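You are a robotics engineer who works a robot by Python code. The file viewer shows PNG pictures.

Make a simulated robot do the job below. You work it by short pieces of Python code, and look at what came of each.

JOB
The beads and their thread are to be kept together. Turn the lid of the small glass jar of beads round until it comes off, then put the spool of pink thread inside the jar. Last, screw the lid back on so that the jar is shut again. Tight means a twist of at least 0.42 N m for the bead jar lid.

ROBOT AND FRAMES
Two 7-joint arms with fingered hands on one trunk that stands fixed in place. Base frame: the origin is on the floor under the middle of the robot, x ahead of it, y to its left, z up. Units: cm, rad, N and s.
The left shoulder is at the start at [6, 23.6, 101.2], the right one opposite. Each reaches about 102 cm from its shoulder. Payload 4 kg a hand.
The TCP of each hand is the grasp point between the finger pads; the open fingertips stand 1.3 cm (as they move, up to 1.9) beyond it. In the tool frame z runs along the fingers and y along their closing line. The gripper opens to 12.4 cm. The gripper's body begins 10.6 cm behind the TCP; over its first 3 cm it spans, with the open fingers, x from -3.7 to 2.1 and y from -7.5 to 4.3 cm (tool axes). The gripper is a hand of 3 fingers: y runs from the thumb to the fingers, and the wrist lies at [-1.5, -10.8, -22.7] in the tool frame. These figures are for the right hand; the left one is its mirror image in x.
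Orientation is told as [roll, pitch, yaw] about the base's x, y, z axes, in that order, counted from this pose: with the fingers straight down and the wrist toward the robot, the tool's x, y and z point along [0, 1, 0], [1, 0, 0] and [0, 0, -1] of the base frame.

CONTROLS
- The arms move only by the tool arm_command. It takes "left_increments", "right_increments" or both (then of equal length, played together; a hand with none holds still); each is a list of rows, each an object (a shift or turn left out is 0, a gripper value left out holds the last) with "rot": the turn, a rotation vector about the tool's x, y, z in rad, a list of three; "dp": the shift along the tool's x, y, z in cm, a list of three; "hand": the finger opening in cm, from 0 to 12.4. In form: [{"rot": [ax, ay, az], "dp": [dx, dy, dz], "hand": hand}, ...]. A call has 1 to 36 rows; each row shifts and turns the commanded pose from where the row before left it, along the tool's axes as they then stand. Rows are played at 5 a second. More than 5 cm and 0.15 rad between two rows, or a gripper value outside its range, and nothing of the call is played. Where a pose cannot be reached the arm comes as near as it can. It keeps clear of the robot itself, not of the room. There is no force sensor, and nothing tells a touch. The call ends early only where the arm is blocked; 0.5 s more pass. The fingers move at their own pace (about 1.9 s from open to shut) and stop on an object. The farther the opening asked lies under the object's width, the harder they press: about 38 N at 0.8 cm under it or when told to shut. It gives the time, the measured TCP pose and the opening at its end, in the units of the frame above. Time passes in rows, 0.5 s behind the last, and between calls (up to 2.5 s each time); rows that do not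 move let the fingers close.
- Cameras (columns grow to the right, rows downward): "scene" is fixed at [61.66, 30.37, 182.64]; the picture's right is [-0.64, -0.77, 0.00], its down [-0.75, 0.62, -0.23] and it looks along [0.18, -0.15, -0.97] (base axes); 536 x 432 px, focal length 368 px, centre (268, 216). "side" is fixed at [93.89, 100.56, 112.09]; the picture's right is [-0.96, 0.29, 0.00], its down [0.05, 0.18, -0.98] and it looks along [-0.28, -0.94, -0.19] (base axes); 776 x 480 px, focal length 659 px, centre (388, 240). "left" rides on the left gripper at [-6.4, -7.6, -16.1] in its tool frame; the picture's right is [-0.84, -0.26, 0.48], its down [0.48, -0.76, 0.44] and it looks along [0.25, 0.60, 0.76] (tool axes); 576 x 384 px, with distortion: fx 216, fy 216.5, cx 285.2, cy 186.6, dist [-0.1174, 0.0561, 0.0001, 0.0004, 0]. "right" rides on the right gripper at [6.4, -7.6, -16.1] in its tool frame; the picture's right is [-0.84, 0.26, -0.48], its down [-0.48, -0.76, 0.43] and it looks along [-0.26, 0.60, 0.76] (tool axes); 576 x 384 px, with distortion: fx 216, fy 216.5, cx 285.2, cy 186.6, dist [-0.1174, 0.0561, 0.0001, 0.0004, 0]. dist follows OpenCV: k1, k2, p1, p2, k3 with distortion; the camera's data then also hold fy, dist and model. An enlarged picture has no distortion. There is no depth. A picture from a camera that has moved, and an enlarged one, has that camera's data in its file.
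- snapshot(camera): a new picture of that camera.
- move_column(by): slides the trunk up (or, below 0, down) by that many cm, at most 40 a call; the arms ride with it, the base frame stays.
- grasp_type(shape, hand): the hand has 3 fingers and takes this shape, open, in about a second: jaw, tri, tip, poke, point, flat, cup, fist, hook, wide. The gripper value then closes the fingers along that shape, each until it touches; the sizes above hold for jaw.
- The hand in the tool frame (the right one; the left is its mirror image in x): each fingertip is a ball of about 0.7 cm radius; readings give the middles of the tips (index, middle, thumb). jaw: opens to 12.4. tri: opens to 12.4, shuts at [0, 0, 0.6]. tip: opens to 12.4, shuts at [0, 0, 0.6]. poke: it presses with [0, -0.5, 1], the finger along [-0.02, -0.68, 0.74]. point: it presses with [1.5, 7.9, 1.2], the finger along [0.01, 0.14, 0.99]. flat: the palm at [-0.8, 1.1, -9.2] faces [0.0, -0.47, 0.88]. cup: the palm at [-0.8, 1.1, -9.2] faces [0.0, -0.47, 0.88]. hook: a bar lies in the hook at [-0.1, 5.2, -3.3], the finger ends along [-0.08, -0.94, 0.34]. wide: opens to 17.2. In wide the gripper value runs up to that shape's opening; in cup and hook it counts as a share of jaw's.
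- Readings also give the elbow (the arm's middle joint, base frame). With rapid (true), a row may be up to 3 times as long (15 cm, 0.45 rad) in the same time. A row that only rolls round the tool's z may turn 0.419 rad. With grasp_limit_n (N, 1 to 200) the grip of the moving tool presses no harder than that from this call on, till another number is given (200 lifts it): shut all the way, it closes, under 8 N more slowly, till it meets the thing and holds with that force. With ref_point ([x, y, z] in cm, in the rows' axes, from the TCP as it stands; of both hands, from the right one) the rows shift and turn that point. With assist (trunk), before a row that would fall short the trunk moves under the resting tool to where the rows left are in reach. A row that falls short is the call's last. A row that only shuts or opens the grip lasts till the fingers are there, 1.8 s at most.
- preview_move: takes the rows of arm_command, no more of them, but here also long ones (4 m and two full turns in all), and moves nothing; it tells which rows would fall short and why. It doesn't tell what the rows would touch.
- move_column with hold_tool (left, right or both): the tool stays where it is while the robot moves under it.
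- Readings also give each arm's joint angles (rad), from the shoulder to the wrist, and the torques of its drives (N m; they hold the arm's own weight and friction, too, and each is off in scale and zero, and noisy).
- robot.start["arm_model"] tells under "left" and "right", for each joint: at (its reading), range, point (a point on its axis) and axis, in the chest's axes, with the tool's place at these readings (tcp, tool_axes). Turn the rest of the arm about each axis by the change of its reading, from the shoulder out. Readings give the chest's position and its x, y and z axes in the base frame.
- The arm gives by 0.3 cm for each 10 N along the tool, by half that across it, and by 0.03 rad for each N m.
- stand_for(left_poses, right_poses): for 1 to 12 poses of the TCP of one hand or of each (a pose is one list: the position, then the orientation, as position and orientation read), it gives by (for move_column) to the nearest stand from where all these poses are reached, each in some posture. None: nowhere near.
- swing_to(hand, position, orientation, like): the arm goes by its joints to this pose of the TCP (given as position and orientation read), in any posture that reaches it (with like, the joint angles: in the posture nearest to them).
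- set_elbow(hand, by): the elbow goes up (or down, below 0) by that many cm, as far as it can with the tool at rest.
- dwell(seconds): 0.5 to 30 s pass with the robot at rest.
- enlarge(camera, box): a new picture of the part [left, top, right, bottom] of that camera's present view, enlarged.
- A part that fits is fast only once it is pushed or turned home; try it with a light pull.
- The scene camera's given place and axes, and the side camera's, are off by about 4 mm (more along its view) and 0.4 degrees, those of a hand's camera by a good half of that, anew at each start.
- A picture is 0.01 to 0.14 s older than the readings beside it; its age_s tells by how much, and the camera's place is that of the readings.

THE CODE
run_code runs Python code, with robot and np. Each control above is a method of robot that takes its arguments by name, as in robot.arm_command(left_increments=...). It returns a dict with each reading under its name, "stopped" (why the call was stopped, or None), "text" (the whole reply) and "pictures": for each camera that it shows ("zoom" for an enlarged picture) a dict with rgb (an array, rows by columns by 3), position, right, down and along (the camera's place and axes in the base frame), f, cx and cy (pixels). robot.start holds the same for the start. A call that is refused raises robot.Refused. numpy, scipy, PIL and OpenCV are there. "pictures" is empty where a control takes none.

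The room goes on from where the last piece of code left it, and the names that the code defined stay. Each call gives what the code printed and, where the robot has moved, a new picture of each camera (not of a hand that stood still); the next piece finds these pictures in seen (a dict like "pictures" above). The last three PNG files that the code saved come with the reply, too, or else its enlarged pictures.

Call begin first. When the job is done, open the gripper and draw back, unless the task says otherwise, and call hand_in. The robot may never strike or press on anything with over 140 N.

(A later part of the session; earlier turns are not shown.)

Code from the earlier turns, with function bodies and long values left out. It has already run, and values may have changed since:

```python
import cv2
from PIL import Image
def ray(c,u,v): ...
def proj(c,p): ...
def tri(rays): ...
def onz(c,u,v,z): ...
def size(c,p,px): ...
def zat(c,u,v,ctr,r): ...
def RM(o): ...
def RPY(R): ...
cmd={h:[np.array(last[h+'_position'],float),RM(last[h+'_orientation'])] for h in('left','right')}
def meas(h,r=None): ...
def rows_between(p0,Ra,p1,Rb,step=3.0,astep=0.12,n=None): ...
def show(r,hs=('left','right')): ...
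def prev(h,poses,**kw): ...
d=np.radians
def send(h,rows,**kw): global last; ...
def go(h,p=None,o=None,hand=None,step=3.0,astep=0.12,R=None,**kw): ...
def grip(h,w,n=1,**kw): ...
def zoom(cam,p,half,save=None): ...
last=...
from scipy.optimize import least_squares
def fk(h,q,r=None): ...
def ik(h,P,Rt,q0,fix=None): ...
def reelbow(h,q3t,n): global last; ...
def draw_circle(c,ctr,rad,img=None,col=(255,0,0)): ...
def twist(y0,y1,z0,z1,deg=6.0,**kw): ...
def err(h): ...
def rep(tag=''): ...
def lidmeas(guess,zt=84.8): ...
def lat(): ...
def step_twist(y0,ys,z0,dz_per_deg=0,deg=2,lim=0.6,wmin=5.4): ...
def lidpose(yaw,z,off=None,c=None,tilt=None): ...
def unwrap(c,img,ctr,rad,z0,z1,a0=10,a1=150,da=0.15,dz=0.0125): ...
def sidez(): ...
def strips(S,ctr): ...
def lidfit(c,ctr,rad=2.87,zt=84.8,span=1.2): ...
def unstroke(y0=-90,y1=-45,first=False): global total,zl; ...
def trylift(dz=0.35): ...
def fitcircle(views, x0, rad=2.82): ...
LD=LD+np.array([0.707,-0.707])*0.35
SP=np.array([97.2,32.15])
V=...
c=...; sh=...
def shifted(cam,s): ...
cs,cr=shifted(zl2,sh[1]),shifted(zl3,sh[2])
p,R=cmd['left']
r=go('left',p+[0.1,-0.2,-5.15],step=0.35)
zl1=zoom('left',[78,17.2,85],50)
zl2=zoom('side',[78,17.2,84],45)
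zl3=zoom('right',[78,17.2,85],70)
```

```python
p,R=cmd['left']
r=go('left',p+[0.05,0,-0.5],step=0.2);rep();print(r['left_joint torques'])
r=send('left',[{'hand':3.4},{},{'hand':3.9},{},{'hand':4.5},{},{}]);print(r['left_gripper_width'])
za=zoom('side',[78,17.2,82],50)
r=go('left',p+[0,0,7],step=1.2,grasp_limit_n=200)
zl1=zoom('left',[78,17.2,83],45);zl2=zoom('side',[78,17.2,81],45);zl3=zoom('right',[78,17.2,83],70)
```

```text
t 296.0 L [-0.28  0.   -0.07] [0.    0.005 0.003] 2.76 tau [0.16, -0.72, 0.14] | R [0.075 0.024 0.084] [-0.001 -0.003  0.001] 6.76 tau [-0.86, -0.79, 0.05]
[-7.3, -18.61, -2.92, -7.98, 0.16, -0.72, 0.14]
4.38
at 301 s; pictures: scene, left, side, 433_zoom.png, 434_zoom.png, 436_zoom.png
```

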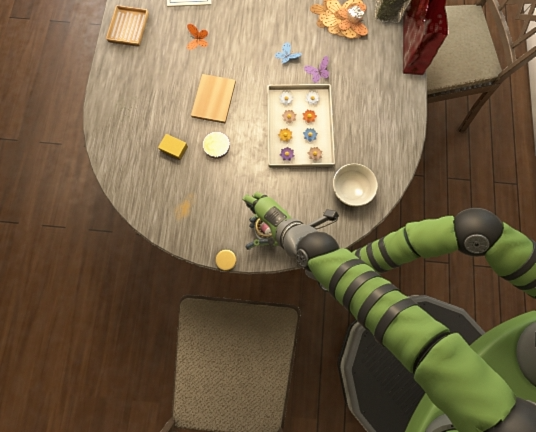

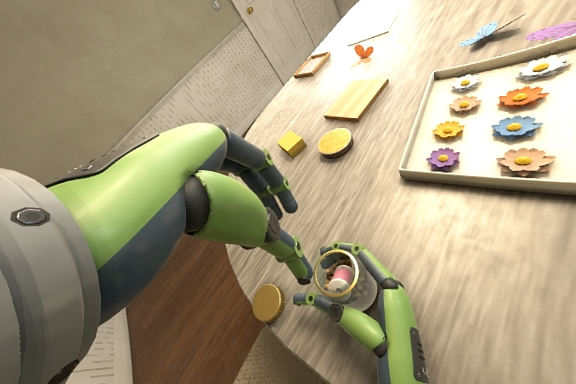

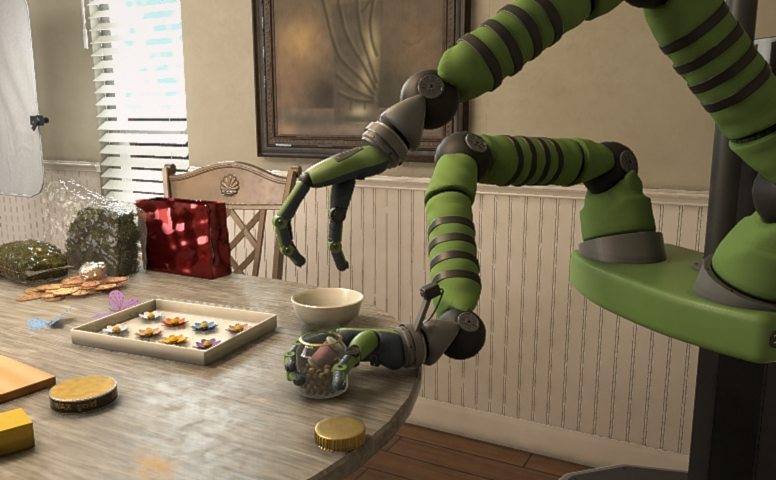

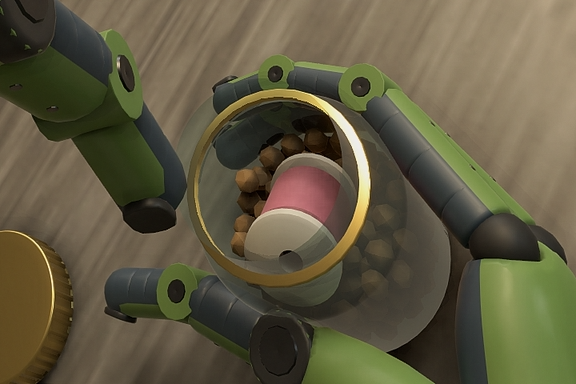

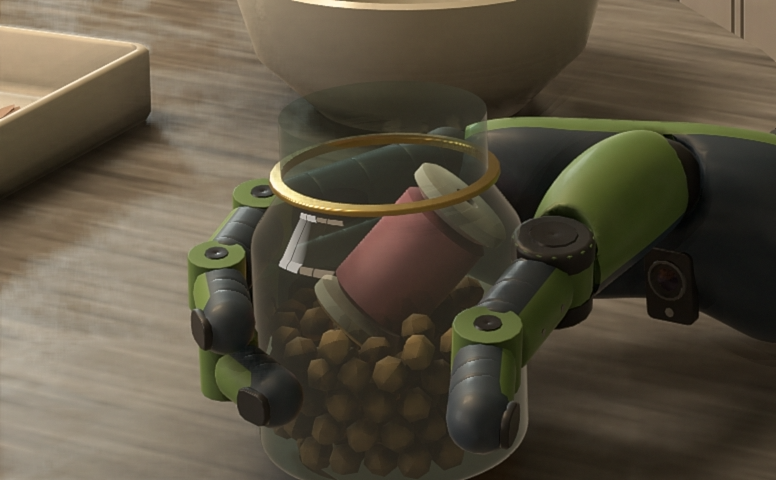

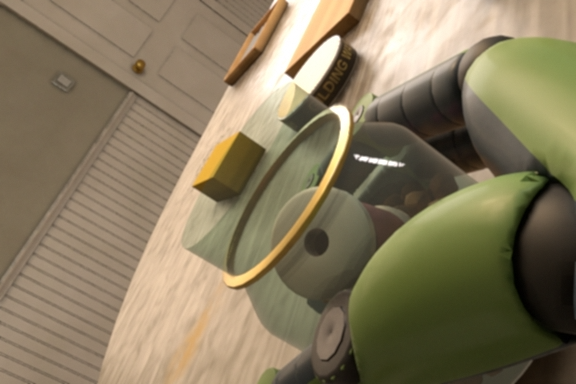

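```python
r=grip('right',0.0,4,grasp_limit_n=1.5)
r=grip('right',0.0,5,grasp_limit_n=18);rep();print(r['right_fingertips'])
r=go('left',[78.1,17.2,91],[0,0,d(-50)],hand=12.4);r=grip('left',12.4,1)
n1=zoom('left',[78,17.2,83.5],45);n2=zoom('side',[78,17.2,81],45);n3=zoom('right',[78,17.2,83],60);pn=meas('left')
Image.fromarray(n1['rgb']).save('a.png');Image.fromarray(n2['rgb']).save('b.png');Image.fromarray(n3['rgb']).save('c.png');print(pn[0],cmd['left'][0])
```

```text
t 306.1 L [-0.38  0.17 -0.03] [-0.001  0.006  0.004] 4.38 tau [0.0, -0.72, 0.09] | R [-0.045  0.034  0.064] [ 0.    -0.004  0.   ] 6.65 tau [-0.7, -0.63, -0.02]
[[0.81, 3.31, 0.44], [-0.92, 2.09, 0.52], [-0.01, -4.11, 0.82]]
[77.88 17.43 90.83] [78.1 17.2 91. ]
at 309 s; pictures: scene, left, side, a.png, b.png, c.png
```

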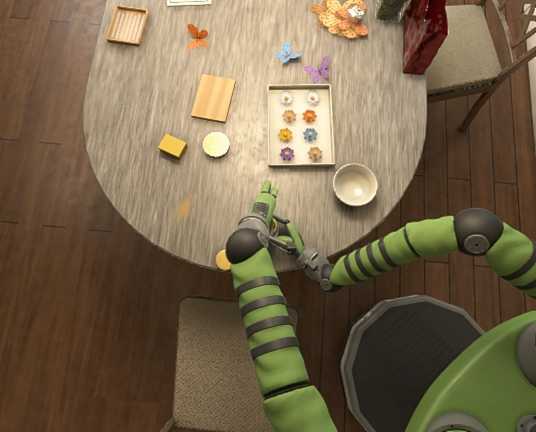

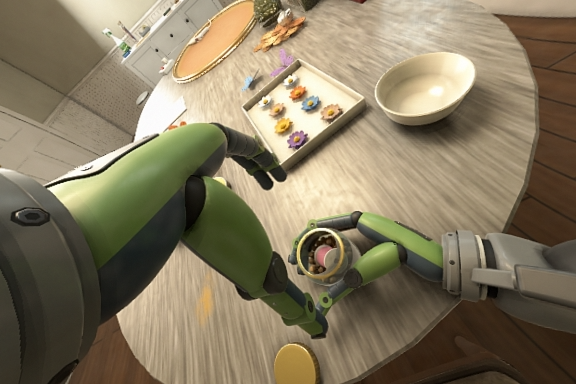

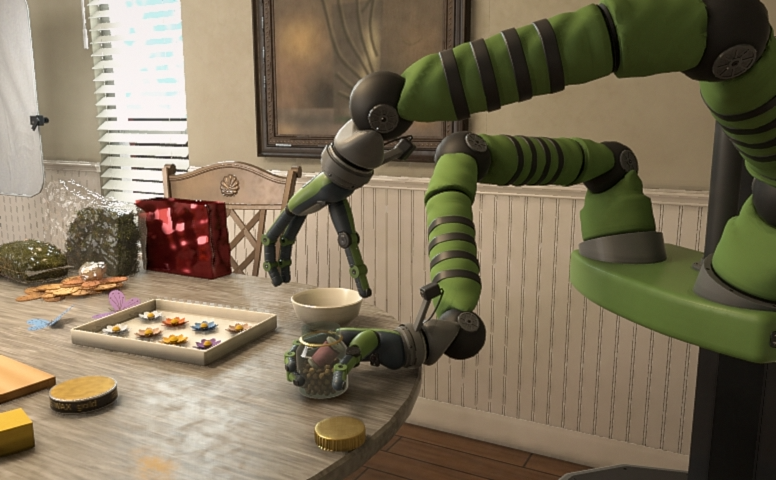

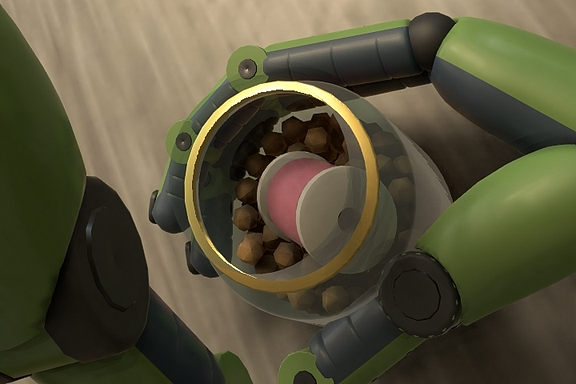

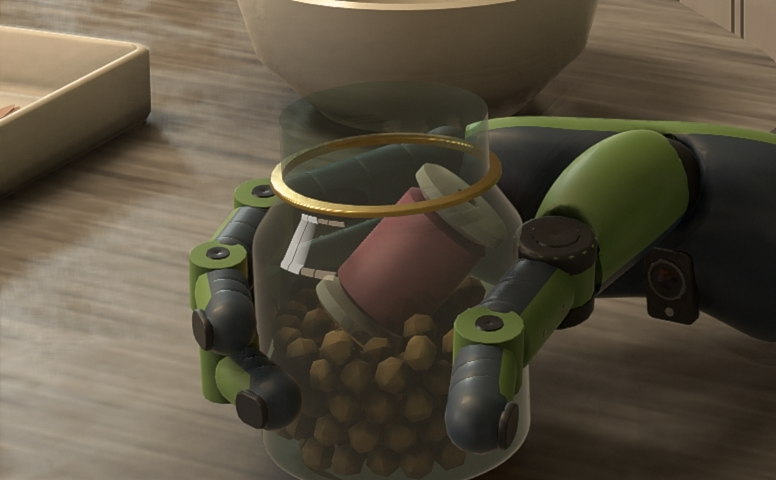

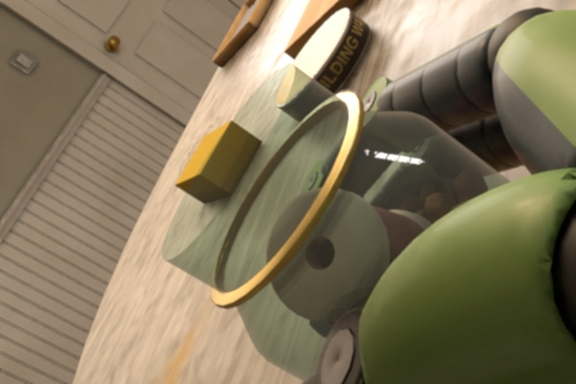

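```python
def jarz(): return robot.enlarge(camera='side',box=[255,312,400,402])['pictures']['zoom']
r=grip('right',0.0,3,grasp_limit_n=2)
r=send('right',[{'hand':8.0},{},{},{'hand':9.5},{},{}]);print(r['right_fingertips'])
s0=jarz();m0=zoom('left',[78,17.2,83.5],45)
r=grip('right',0.0,6,grasp_limit_n=5);print(r['right_fingertips']);s1=jarz()
r=grip('right',0.0,5,grasp_limit_n=18);print(r['right_fingertips']);rep();s2=jarz()
n1=zoom('left',[78,17.2,83.5],45);n2=zoom('side',[78,17.2,81],45);n3=zoom('right',[78,17.2,83],60);pn=meas('left')
Image.fromarray(np.hstack([s['rgb'][:,150:580] for s in (s0,s1,s2)])).save('a.png');Image.fromarray(np.hstack([m0['rgb'],n1['rgb']])).save('b.png');Image.fromarray(n3['rgb']).save('c.png');print(pn[0])
```

```text
[[0.8, 5.37, 0.6], [-0.9, 5.41, 0.5], [0.04, -5.63, 0.55]]
[[0.77, 3.98, 0.47], [-0.87, 2.65, 0.4], [-0.02, -4.41, 0.6]]
[[0.77, 3.67, 0.27], [-0.88, 2.46, 0.47], [-0.03, -3.62, 0.86]]
 t 319.2 L [-0.21  0.23 -0.17] [-0.006  0.001  0.009] 11.89 tau [0.42, -0.4, 0.11] | R [-0.035  0.014  0.104] [-0.002 -0.001 -0.001] 7.09 tau [-0.61, -0.69, -0.05]
[77.89 17.43 90.83]
at 320 s; pictures: scene, right, side, a.png, b.png, c.png
```

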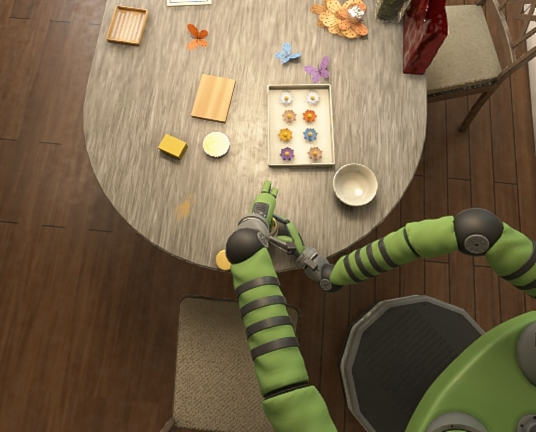

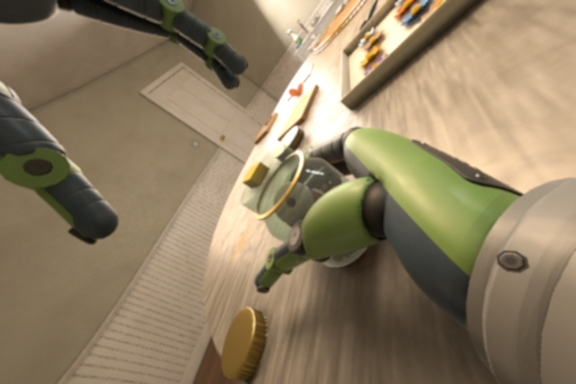

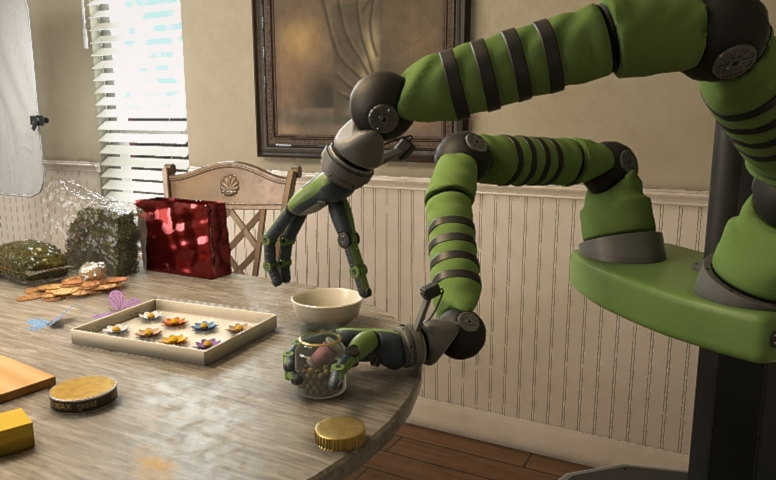

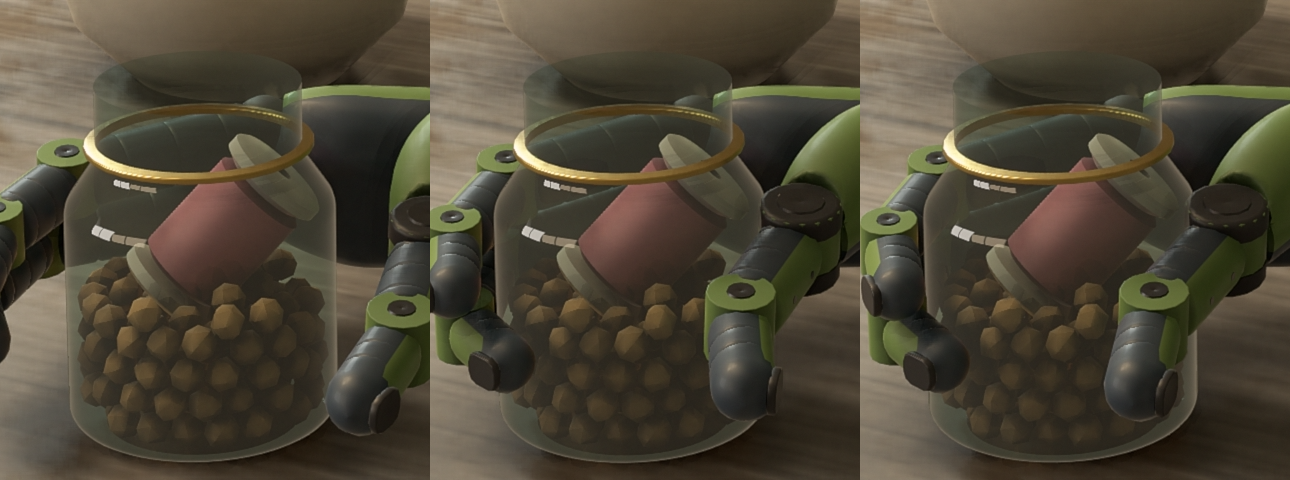

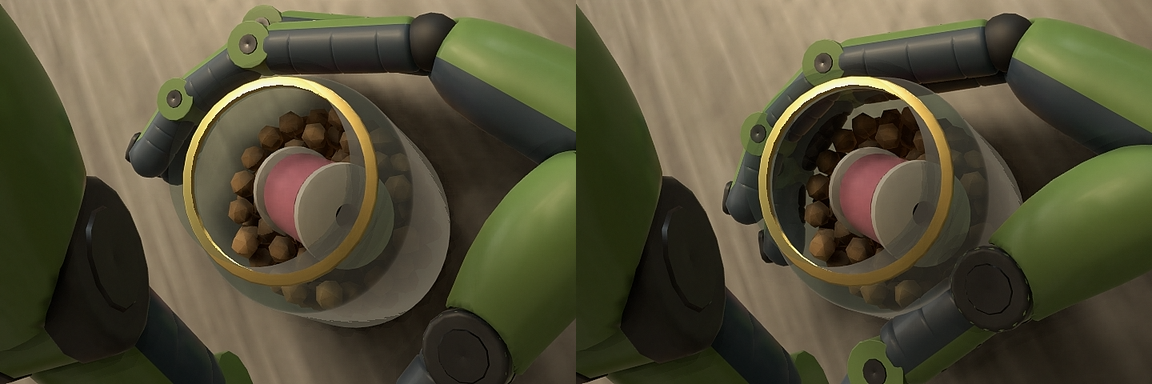

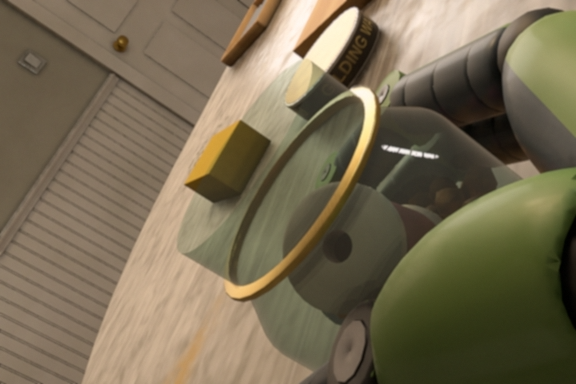

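```python
q=onz(n1,279.5,181,83.0);NK=q[:2]-(pn[1]@np.array([0.12,-0.035,0]))[:2];print('neck',q,NK)
r=go('left',[78.7,31.4,91],[0,0,d(-45)])
r=go('left',[78.7,31.4,82.5],[0,0,d(-45)],step=1.5);show(r,['left'])
q2,c2,im=lidmeas([78.6,31.4],zt=77.2);Image.fromarray(im).save('a.png');LDm=q2
```

```text
neck [78.3   17.135 83.   ] [78.231 17.031]
t 325.4 stopped None chest z 101.12
left p [78.28, 31.5, 82.24] o [-0.004, 0.001, -0.786] w 11.89 | cmd [78.7 31.4 82.5] [ 0.     0.    -0.785]
    q [0.513, 0.913, 0.557, 1.213, -0.319, 0.698, -0.902] tau [-8.12, -26.01, 7.27, -6.35, 0.38, -0.37, 0.1] elb [36.24, 44.54, 116.7]
lid [78.829 31.379] resid 3.84 rel to tcp [ 0.549 -0.121] => cmd [79.249 31.279]
at 326 s; pictures: scene, left, side, a.png
```

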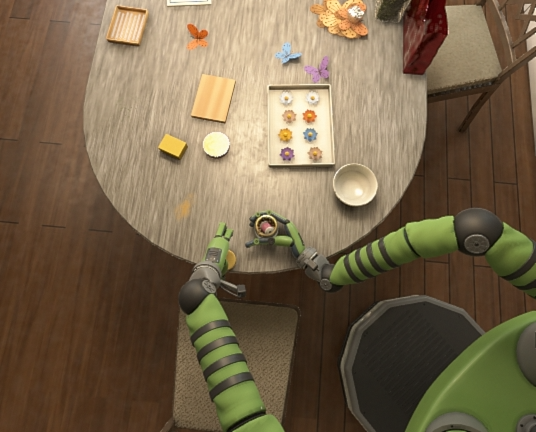

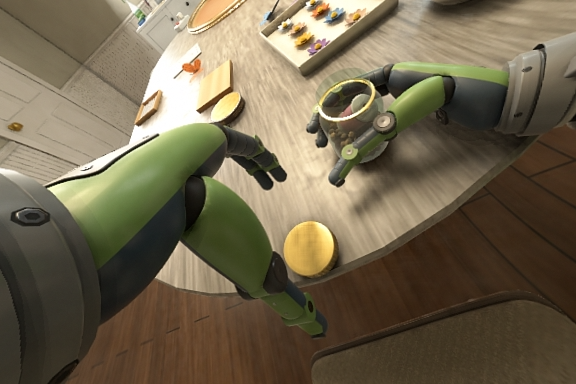

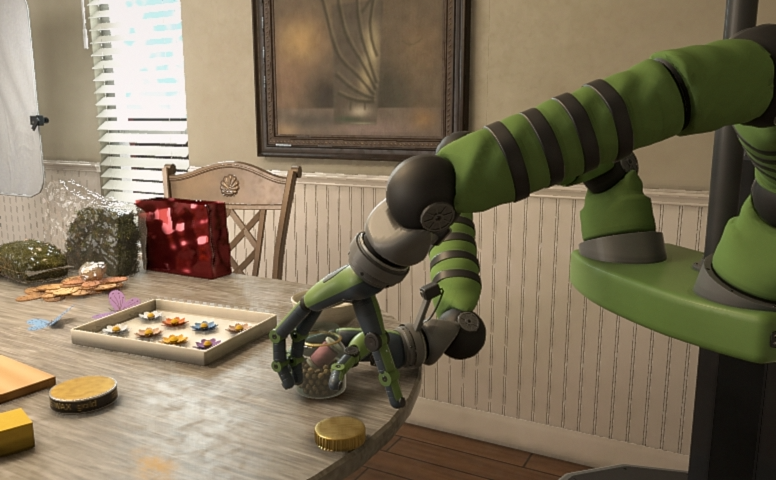

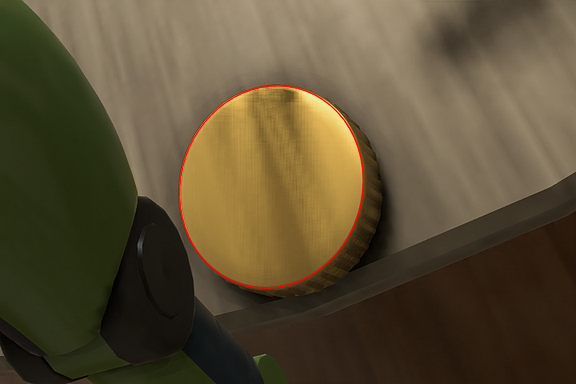

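```python
oL=[0,-d(15),d(-45)]
tgt=np.array([LDm[0]-0.8*0.707,LDm[1]+0.8*0.707,76.3])
r=go('left',tgt+[0.35,-0.1,4],oL,hand=8.4,step=0.8,astep=0.05);r=grip('left',8.4,1);e=err('left')[0];print(e,r['left_joint torques'],r['left_elbow'])
r=go('left',tgt-e+[0,0,1.0],step=0.6);e2=err('left')[0];print(e2,r['left_joint torques'])
r=go('left',tgt-(e+e2)/2,step=0.25);print(tgt);show(r,['left']);print(r['left_fingertips'])
zl1=zoom('left',[LD[0],LD[1],76.5],70);zl2=zoom('side',[LD[0],LD[1],77],45);zl3=zoom('right',[LD[0],LD[1],77],55)
```

```text
[-0.403  0.195 -0.24 ] [-7.85, -24.93, 9.42, -4.86, 0.52, -0.19, 0.12] [33.02, 51.01, 112.26]
[-0.376  0.1   -0.06 ] [-7.2, -25.01, 9.27, -4.37, 0.4, -0.35, 0.06]
[78.263 31.945 76.3  ]
t 333.0 stopped None chest z 101.15
left p [78.26, 31.85, 76.37] o [-0.002, -0.26, -0.785] w 8.55 | cmd [78.653 31.798 76.45 ] [ 0.    -0.262 -0.785]
    q [0.775, 1.049, 0.789, 1.34, -0.234, 0.471, -1.18] tau [-8.03, -24.69, 9.37, -4.4, 0.43, -0.14, 0.08] elb [33.52, 50.93, 109.91]
[[-0.77, 4.96, 0.53], [0.91, 4.87, 0.42], [-0.05, -5.03, 0.46]]
at 333 s; pictures: scene, left, side, 473_zoom.png, 474_zoom.png, 476_zoom.png
```

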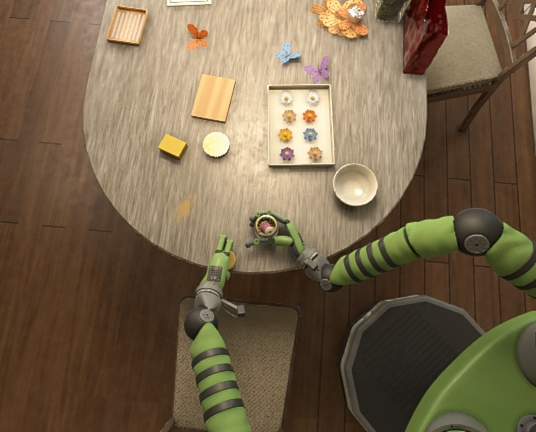

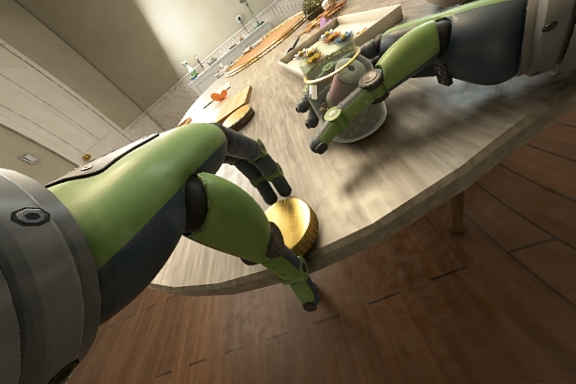

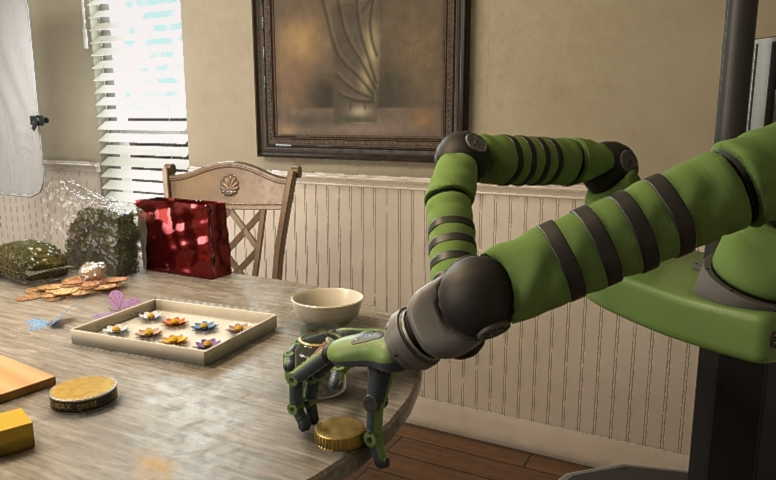

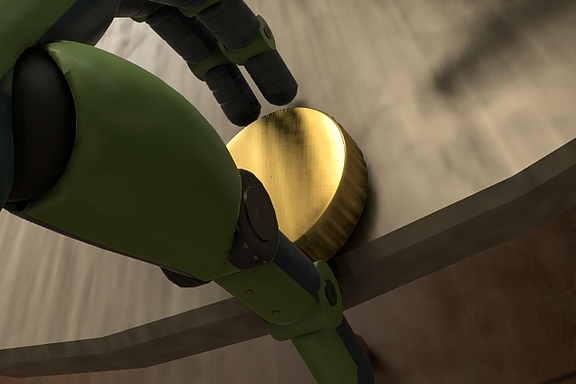

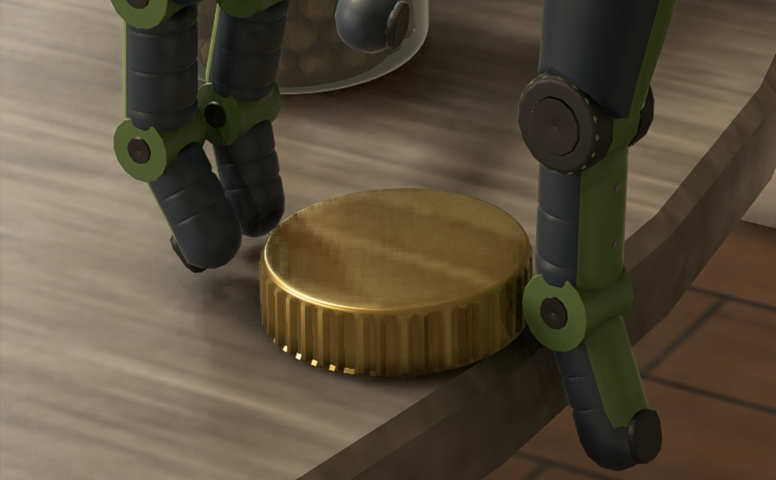

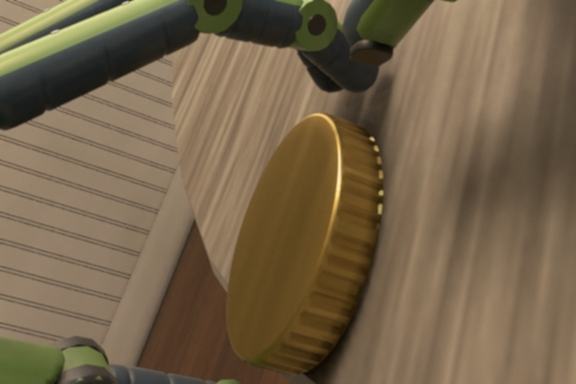

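```python
r=send('left',[{'hand':8.0},{},{'hand':7.6},{},{'hand':7.2},{}],grasp_limit_n=5);print(r['left_fingertips'],r['left_gripper_width'])
r=grip('left',5.0,4,grasp_limit_n=5);print(r['left_fingertips'],r['left_gripper_width'],lat(),r['left_joint torques']);rep()
zl1=zoom('left',[LD[0],LD[1],76.5],70);zl2=zoom('side',[LD[0],LD[1],77],45);zl3=zoom('right',[LD[0],LD[1],77],55)
```

```text
[[-0.82, 4.19, 0.43], [0.88, 4.29, 0.48], [-0.04, -4.39, 0.64]] 7.21
[[-0.8, 3.89, 0.46], [0.89, 4.0, 0.54], [0.06, -4.1, 0.57]] 6.47 0.19861111111111088 [-7.8, -25.63, 9.39, -4.18, 0.47, -0.24, 0.13]
 t 339.1 L [-0.363  0.052 -0.12 ] [-0.     0.003 -0.   ] 6.47 tau [0.47, -0.24, 0.13] | R [-0.035 -0.006  0.104] [-0.002 -0.001 -0.001] 7.09 tau [-0.79, -0.68, 0.0]
at 340 s; pictures: scene, left, side, 481_zoom.png, 482_zoom.png, 484_zoom.png
```

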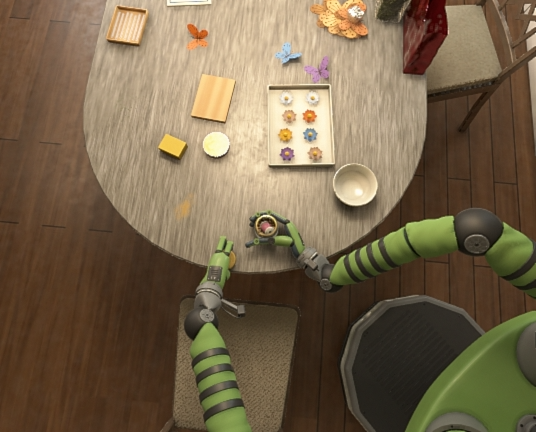

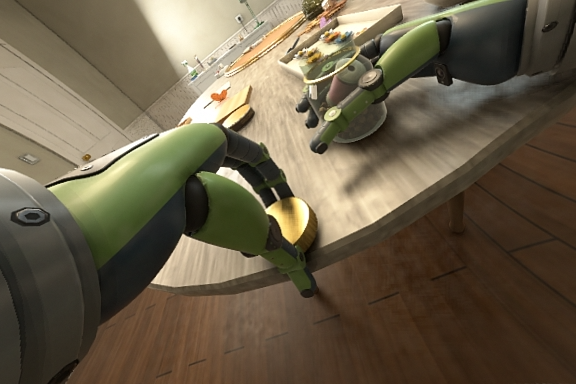

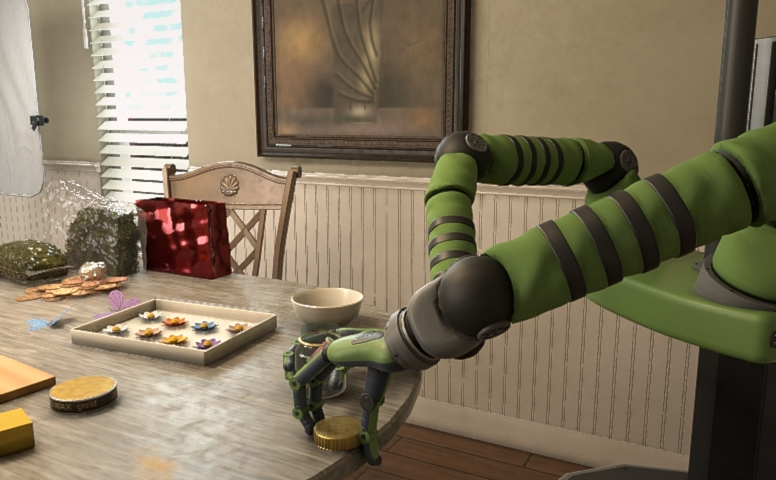

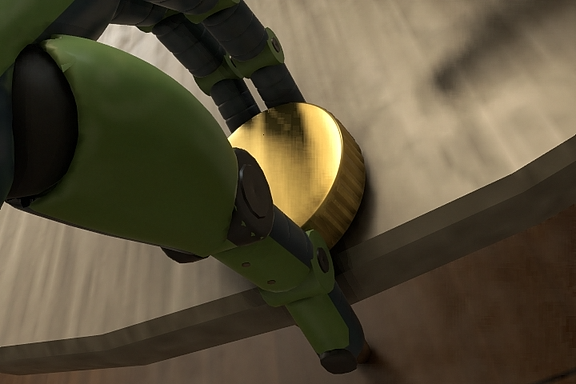

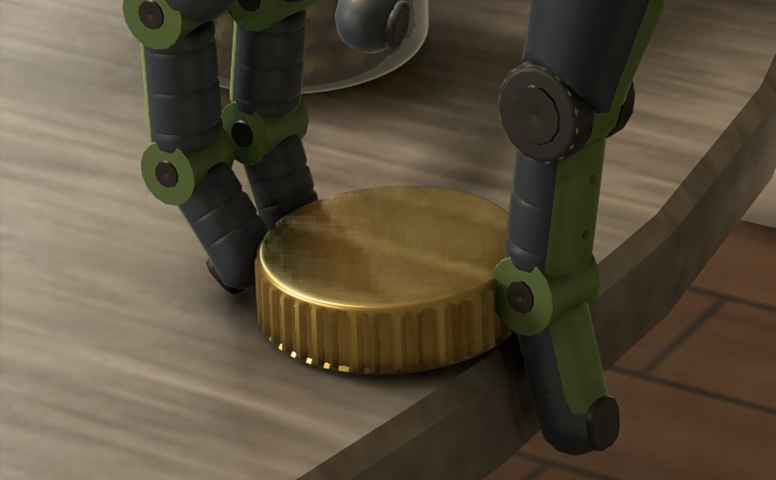

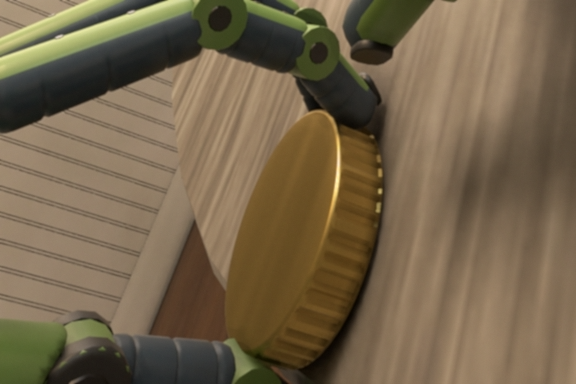

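```python
r=grip('left',5.0,4,grasp_limit_n=14);print(r['left_fingertips'],r['left_gripper_width'],lat(),r['left_joint torques'])
p,R=cmd['left'];r=go('left',p+[0.1,-0.1,0.6],step=0.2);print(r['left_fingertips'],r['left_gripper_width'],r['left_joint torques'])
zl1=zoom('left',[LD[0],LD[1],77.5],50);zl2=zoom('side',[LD[0],LD[1],77],45);zl3=zoom('right',[LD[0],LD[1],77],55)
```

```text
[[-0.77, 3.8, 0.45], [0.92, 3.87, 0.49], [0.1, -3.76, 0.65]] 6.23 0.1263888888888894 [-7.16, -24.45, 9.2, -4.26, 0.4, -0.17, 0.11]
[[-0.77, 3.8, 0.45], [0.9, 3.88, 0.56], [0.1, -3.76, 0.65]] 6.23 [-8.27, -25.89, 9.68, -4.59, 0.54, -0.18, 0.17]
at 344 s; pictures: scene, left, side, 489_zoom.png, 490_zoom.png, 492_zoom.png
```

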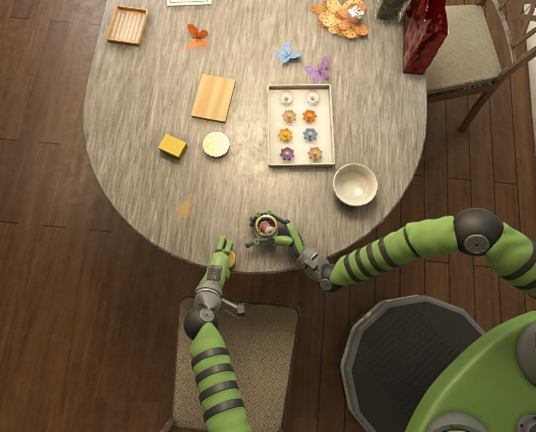

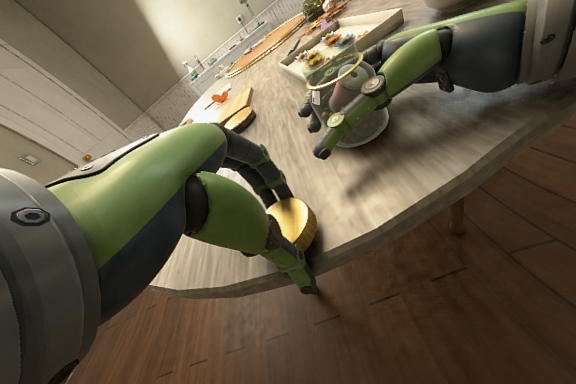

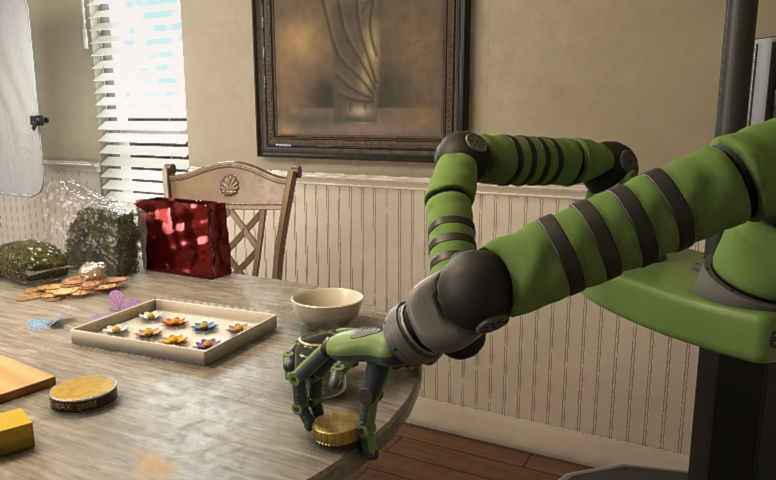

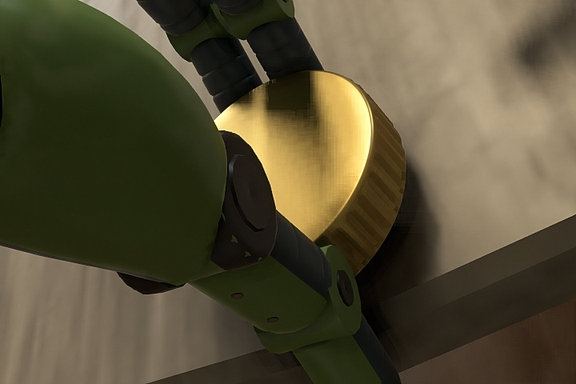

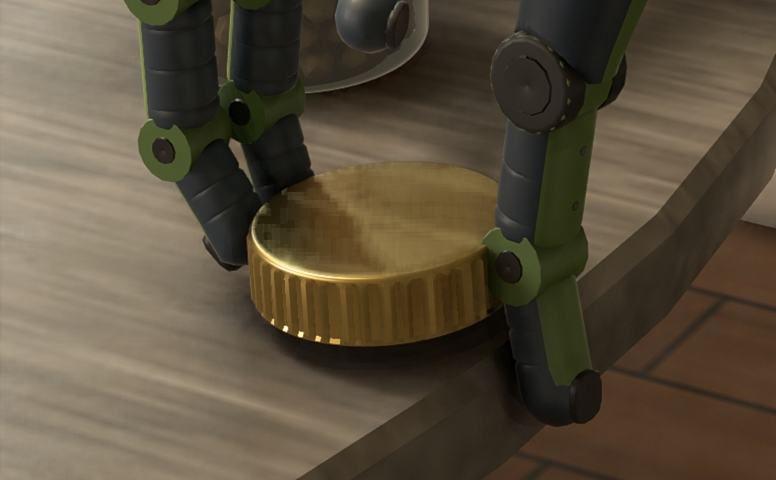

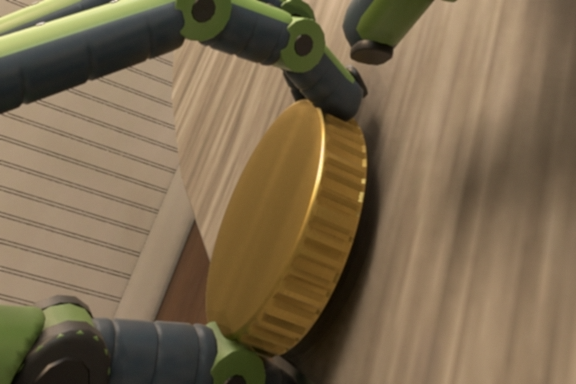

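```python
p,R=cmd['left'];r=go('left',p+[0,0,3],step=0.5);assert r['left_gripper_width']>5.5
r=go('left',p+[0.5,-1,12.5],step=1.5)
TILT=15.0;OFF=0.72;LC=NK+np.array([0.28,-0.15])
p,R=lidpose(-47,89.5);r=go('left',p,R=R,step=1.5)
p,R=lidpose(-47,87.0);r=go('left',p,R=R,step=0.6);show(r);print(r['left_fingertips'])
zl1=zoom('left',[78.2,17.1,86],50);zl2=zoom('side',[78.2,17.1,85],42);zl3=zoom('right',[78.2,17.1,85.5],70)
```

```text
t 354.5 stopped None chest z 101.15
left p [77.69, 17.3, 86.97] o [-0.002, -0.259, -0.818] w 6.13 | cmd [78.02  17.407 87.   ] [ 0.    -0.262 -0.82 ]
    q [0.504, 0.855, 0.688, 1.485, -0.222, 0.372, -0.901] tau [-7.44, -23.42, 8.78, -5.71, 0.3, -0.57, 0.04] elb [35.3, 44.18, 119.23]
right p [79.56, 20.92, 79.74] o [1.474, -0.002, -0.786] w 7.08 | cmd [79.595 20.926 79.636] [ 1.475  0.    -0.785]
    q [-0.227, 1.482, 0.387, 1.36, 0.201, -1.222, 0.723] tau [-8.3, -26.79, 8.69, -3.69, -0.74, -0.61, -0.02] elb [44.45, -13.98, 104.8]
[[-0.79, 3.8, 0.6], [0.96, 3.88, 0.6], [-0.02, -3.75, 0.72]]
at 355 s; pictures: scene, left, side, 499_zoom.png, 500_zoom.png, 502_zoom.png
```

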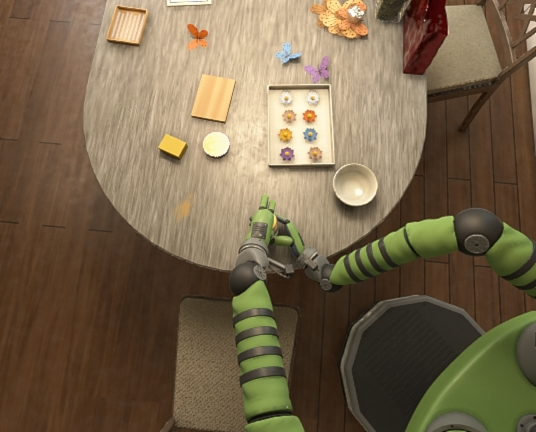

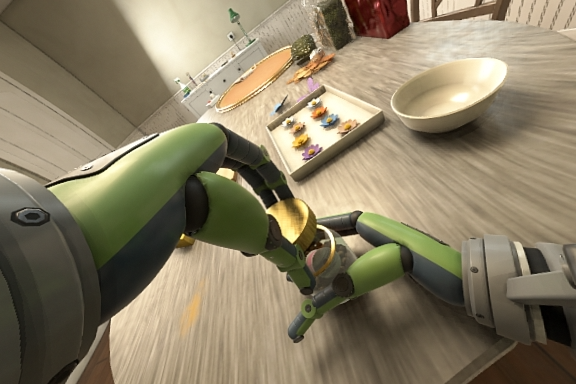

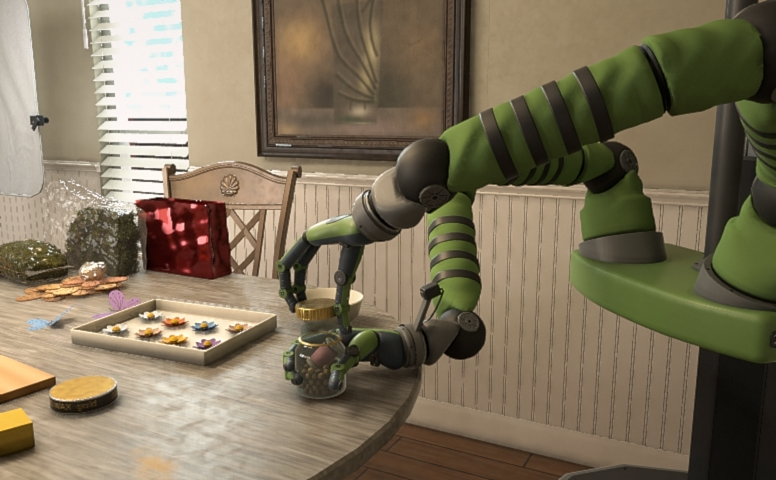

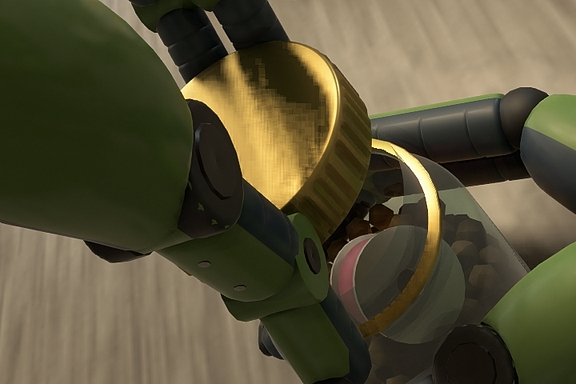

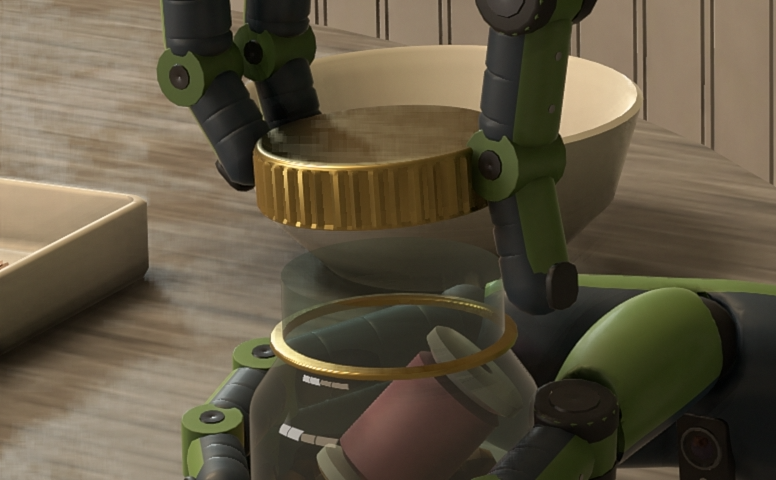

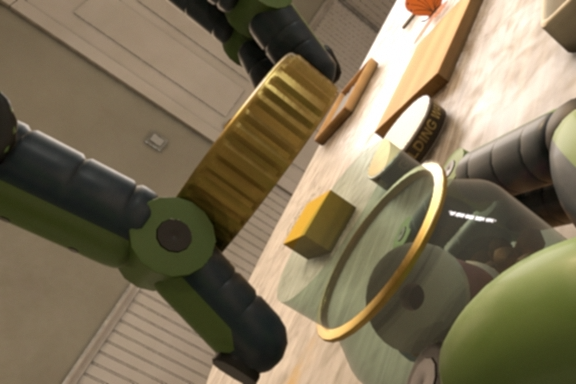

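```python
def circ(c,tx,ty,rad,dz=0,N=1500):
    n=np.array([tx,ty,1.]);n/=np.linalg.norm(n);a=np.cross([0,1,0],n);a/=np.linalg.norm(a);b=np.cross(n,a);t=np.linspace(0,2*np.pi,N,endpoint=False)
    return c+n*dz+rad*(np.outer(np.cos(t),a)+np.outer(np.sin(t),b))
def cres(cam,P,pts):
    uv=proj(cam,P);res=[];N=len(uv)
    for p in pts:
        dd=uv-p;i=np.argmin((dd**2).sum(1));tg=uv[(i+1)%N]-uv[i-1];tg/=np.linalg.norm(tg);res.append((dd[i,0]*tg[1]-dd[i,1]*tg[0])/1.5)
    return res
def fitboth(cams,top,bot,ring,x0,y0):
    sig=[0.1,0.4,0.25]
    def f(x):
        res=[]
        for k,cam in enumerate(cams):
            sh=x[8+3*k:11+3*k]
            res+=cres(cam,circ(x[:3],x[3],x[4],2.82)+sh,top[k])+cres(cam,circ(x[:3],x[3],x[4],2.88,-1.42)+sh,bot[k])+cres(cam,circ(x[5:8],0,0,2.70)+sh,ring[k])+list(sh/sig[k])
        return np.array(res)
    s=least_squares(f,np.r_[x0,0,0,y0,np.zeros(9)],loss='soft_l1');x=s.x
    ims=[]
    for k,cam in enumerate(cams):
        im=cam['rgb'].copy();sh=x[8+3*k:11+3*k]
        for P in (circ(x[:3],x[3],x[4],2.82,N=80),circ(x[:3],x[3],x[4],2.88,-1.42,N=80),circ(x[5:8],0,0,2.70,N=80)):
            cv2.polylines(im,[np.round((proj(cam,P+sh)-.5)*16).astype(np.int32)],True,(255,0,0),1,cv2.LINE_AA,4)
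        Image.fromarray(im).save('abc'[k]+'.png')
    print('lid top',x[:3],'tilt deg',np.degrees(x[3:5]),'ring',x[5:8],'res',np.abs(s.fun).mean());print(x[8:].reshape(3,3));return x
top=[[(183,88),(215,62),(250,46),(285,41),(315,55),(335,85),(338,115),(328,150),(305,185),(285,207)],
     [(256,147),(275,162),(320,168),(370,166),(420,158),(465,147),(470,111),(420,105),(370,106),(320,114),(280,127)],
     [(288,56),(265,80),(240,112),(210,150),(182,192)]]
bot=[[(370,125),(370,160),(358,198),(335,232)],[(265,217),(290,226),(330,230),(380,227),(430,220),(475,208)],[(334,99),(305,143),(270,190),(240,228)]]
ring=[[(385,146),(415,165),(433,200),(434,240),(420,278),(395,310),(370,328)],
      [(276,340),(290,358),(330,371),(380,374),(440,370),(490,354),(512,333),(490,310),(440,300),(390,300),(330,309),(295,322)],
      [(437,167),(438,200),(420,243),(392,285),(358,320),(330,335),(323,318),(335,275),(365,225),(405,180)]]
x=fitboth([zl1,zl2,zl3],top,bot,ring,[78.4,17,88.2],[78.2,17,83.2])
```

```text
lid top [78.442 17.079 88.169] tilt deg [ 2.422 -2.81 ] ring [78.172 17.075 83.31 ] res 0.6428359021109056
[[-0.017 -0.014  0.062]
 [ 0.074  0.688 -0.375]
 [ 0.078 -0.052 -0.504]]
at 355 s; pictures: a.png, b.png, c.png
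```

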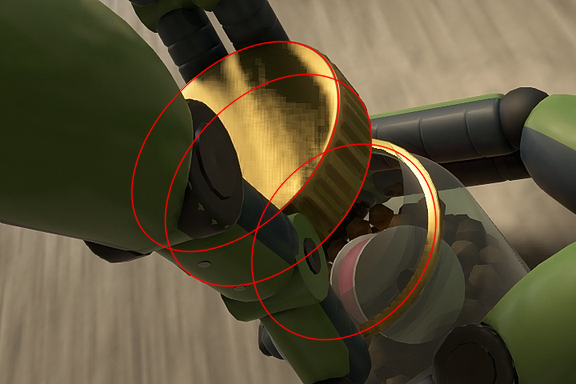

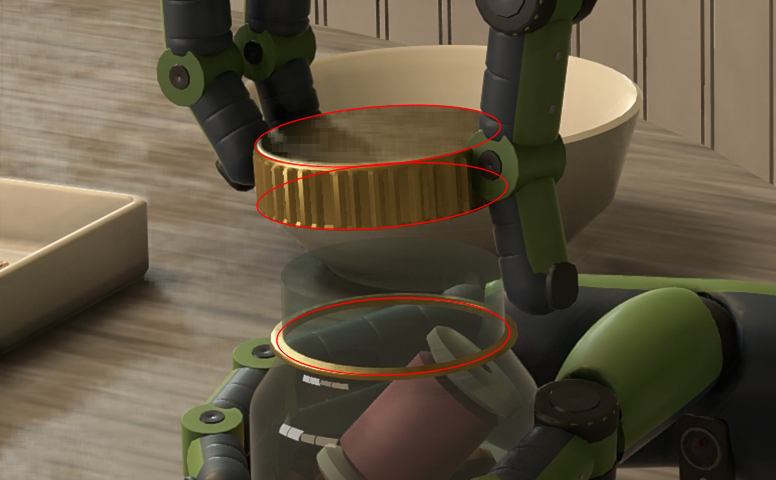

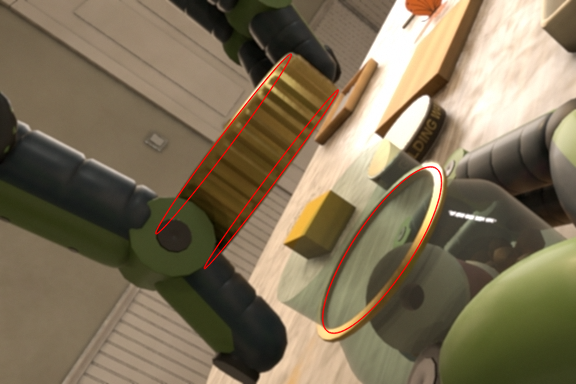

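```python
p,R=meas('left');Lt=R.T@(x[:3]-p);nt=R.T@np.array([x[3],x[4],1.]);print(Lt,nt)
AX=x[5:7].copy();ZR=x[7]
TILT=18.5
def Rl(yaw): return RM([0,-d(TILT),d(yaw)])
print('lid normal after',Rl(-50)@nt)
def seatpose(yaw,ztop,e):
    R=Rl(yaw);return np.array([AX[0],AX[1],ztop])-R@Lt-e,R
e=err('left')[0]
p1,R1=seatpose(-50,87.6,e);r=go('left',p1,R=R1,step=0.3,astep=0.03);e=(e+err('left')[0])/2;print(err('left'))
p1,R1=seatpose(-50,86.75,e);r=go('left',p1,R=R1,step=0.3);print(err('left'),r['left_joint torques'])
p,R=meas('left');print('lid top now',p+R@Lt,'axis',AX)
zl1=zoom('left',[78.2,17.1,85],50);zl2=zoom('side',[78.2,17.1,85],42);zl3=zoom('right',[78.2,17.1,85],60)
```

```text
[ 0.396  0.96  -0.987] [-0.005  0.319 -0.95 ]
lid normal after [-0.003 -0.003  1.002]
(array([-0.255,  0.045, -0.04 ]), array([-0.002, -0.001,  0.005]))
(array([-0.437,  0.142, -0.124]), array([-0.003, -0.001,  0.009])) [-7.68, -23.08, 9.65, -4.85, 0.33, -0.49, 0.08]
lid top now [78.027 17.257 86.662] axis [78.172 17.075]
at 360 s; pictures: scene, left, side, 507_zoom.png, 508_zoom.png, 510_zoom.png
```

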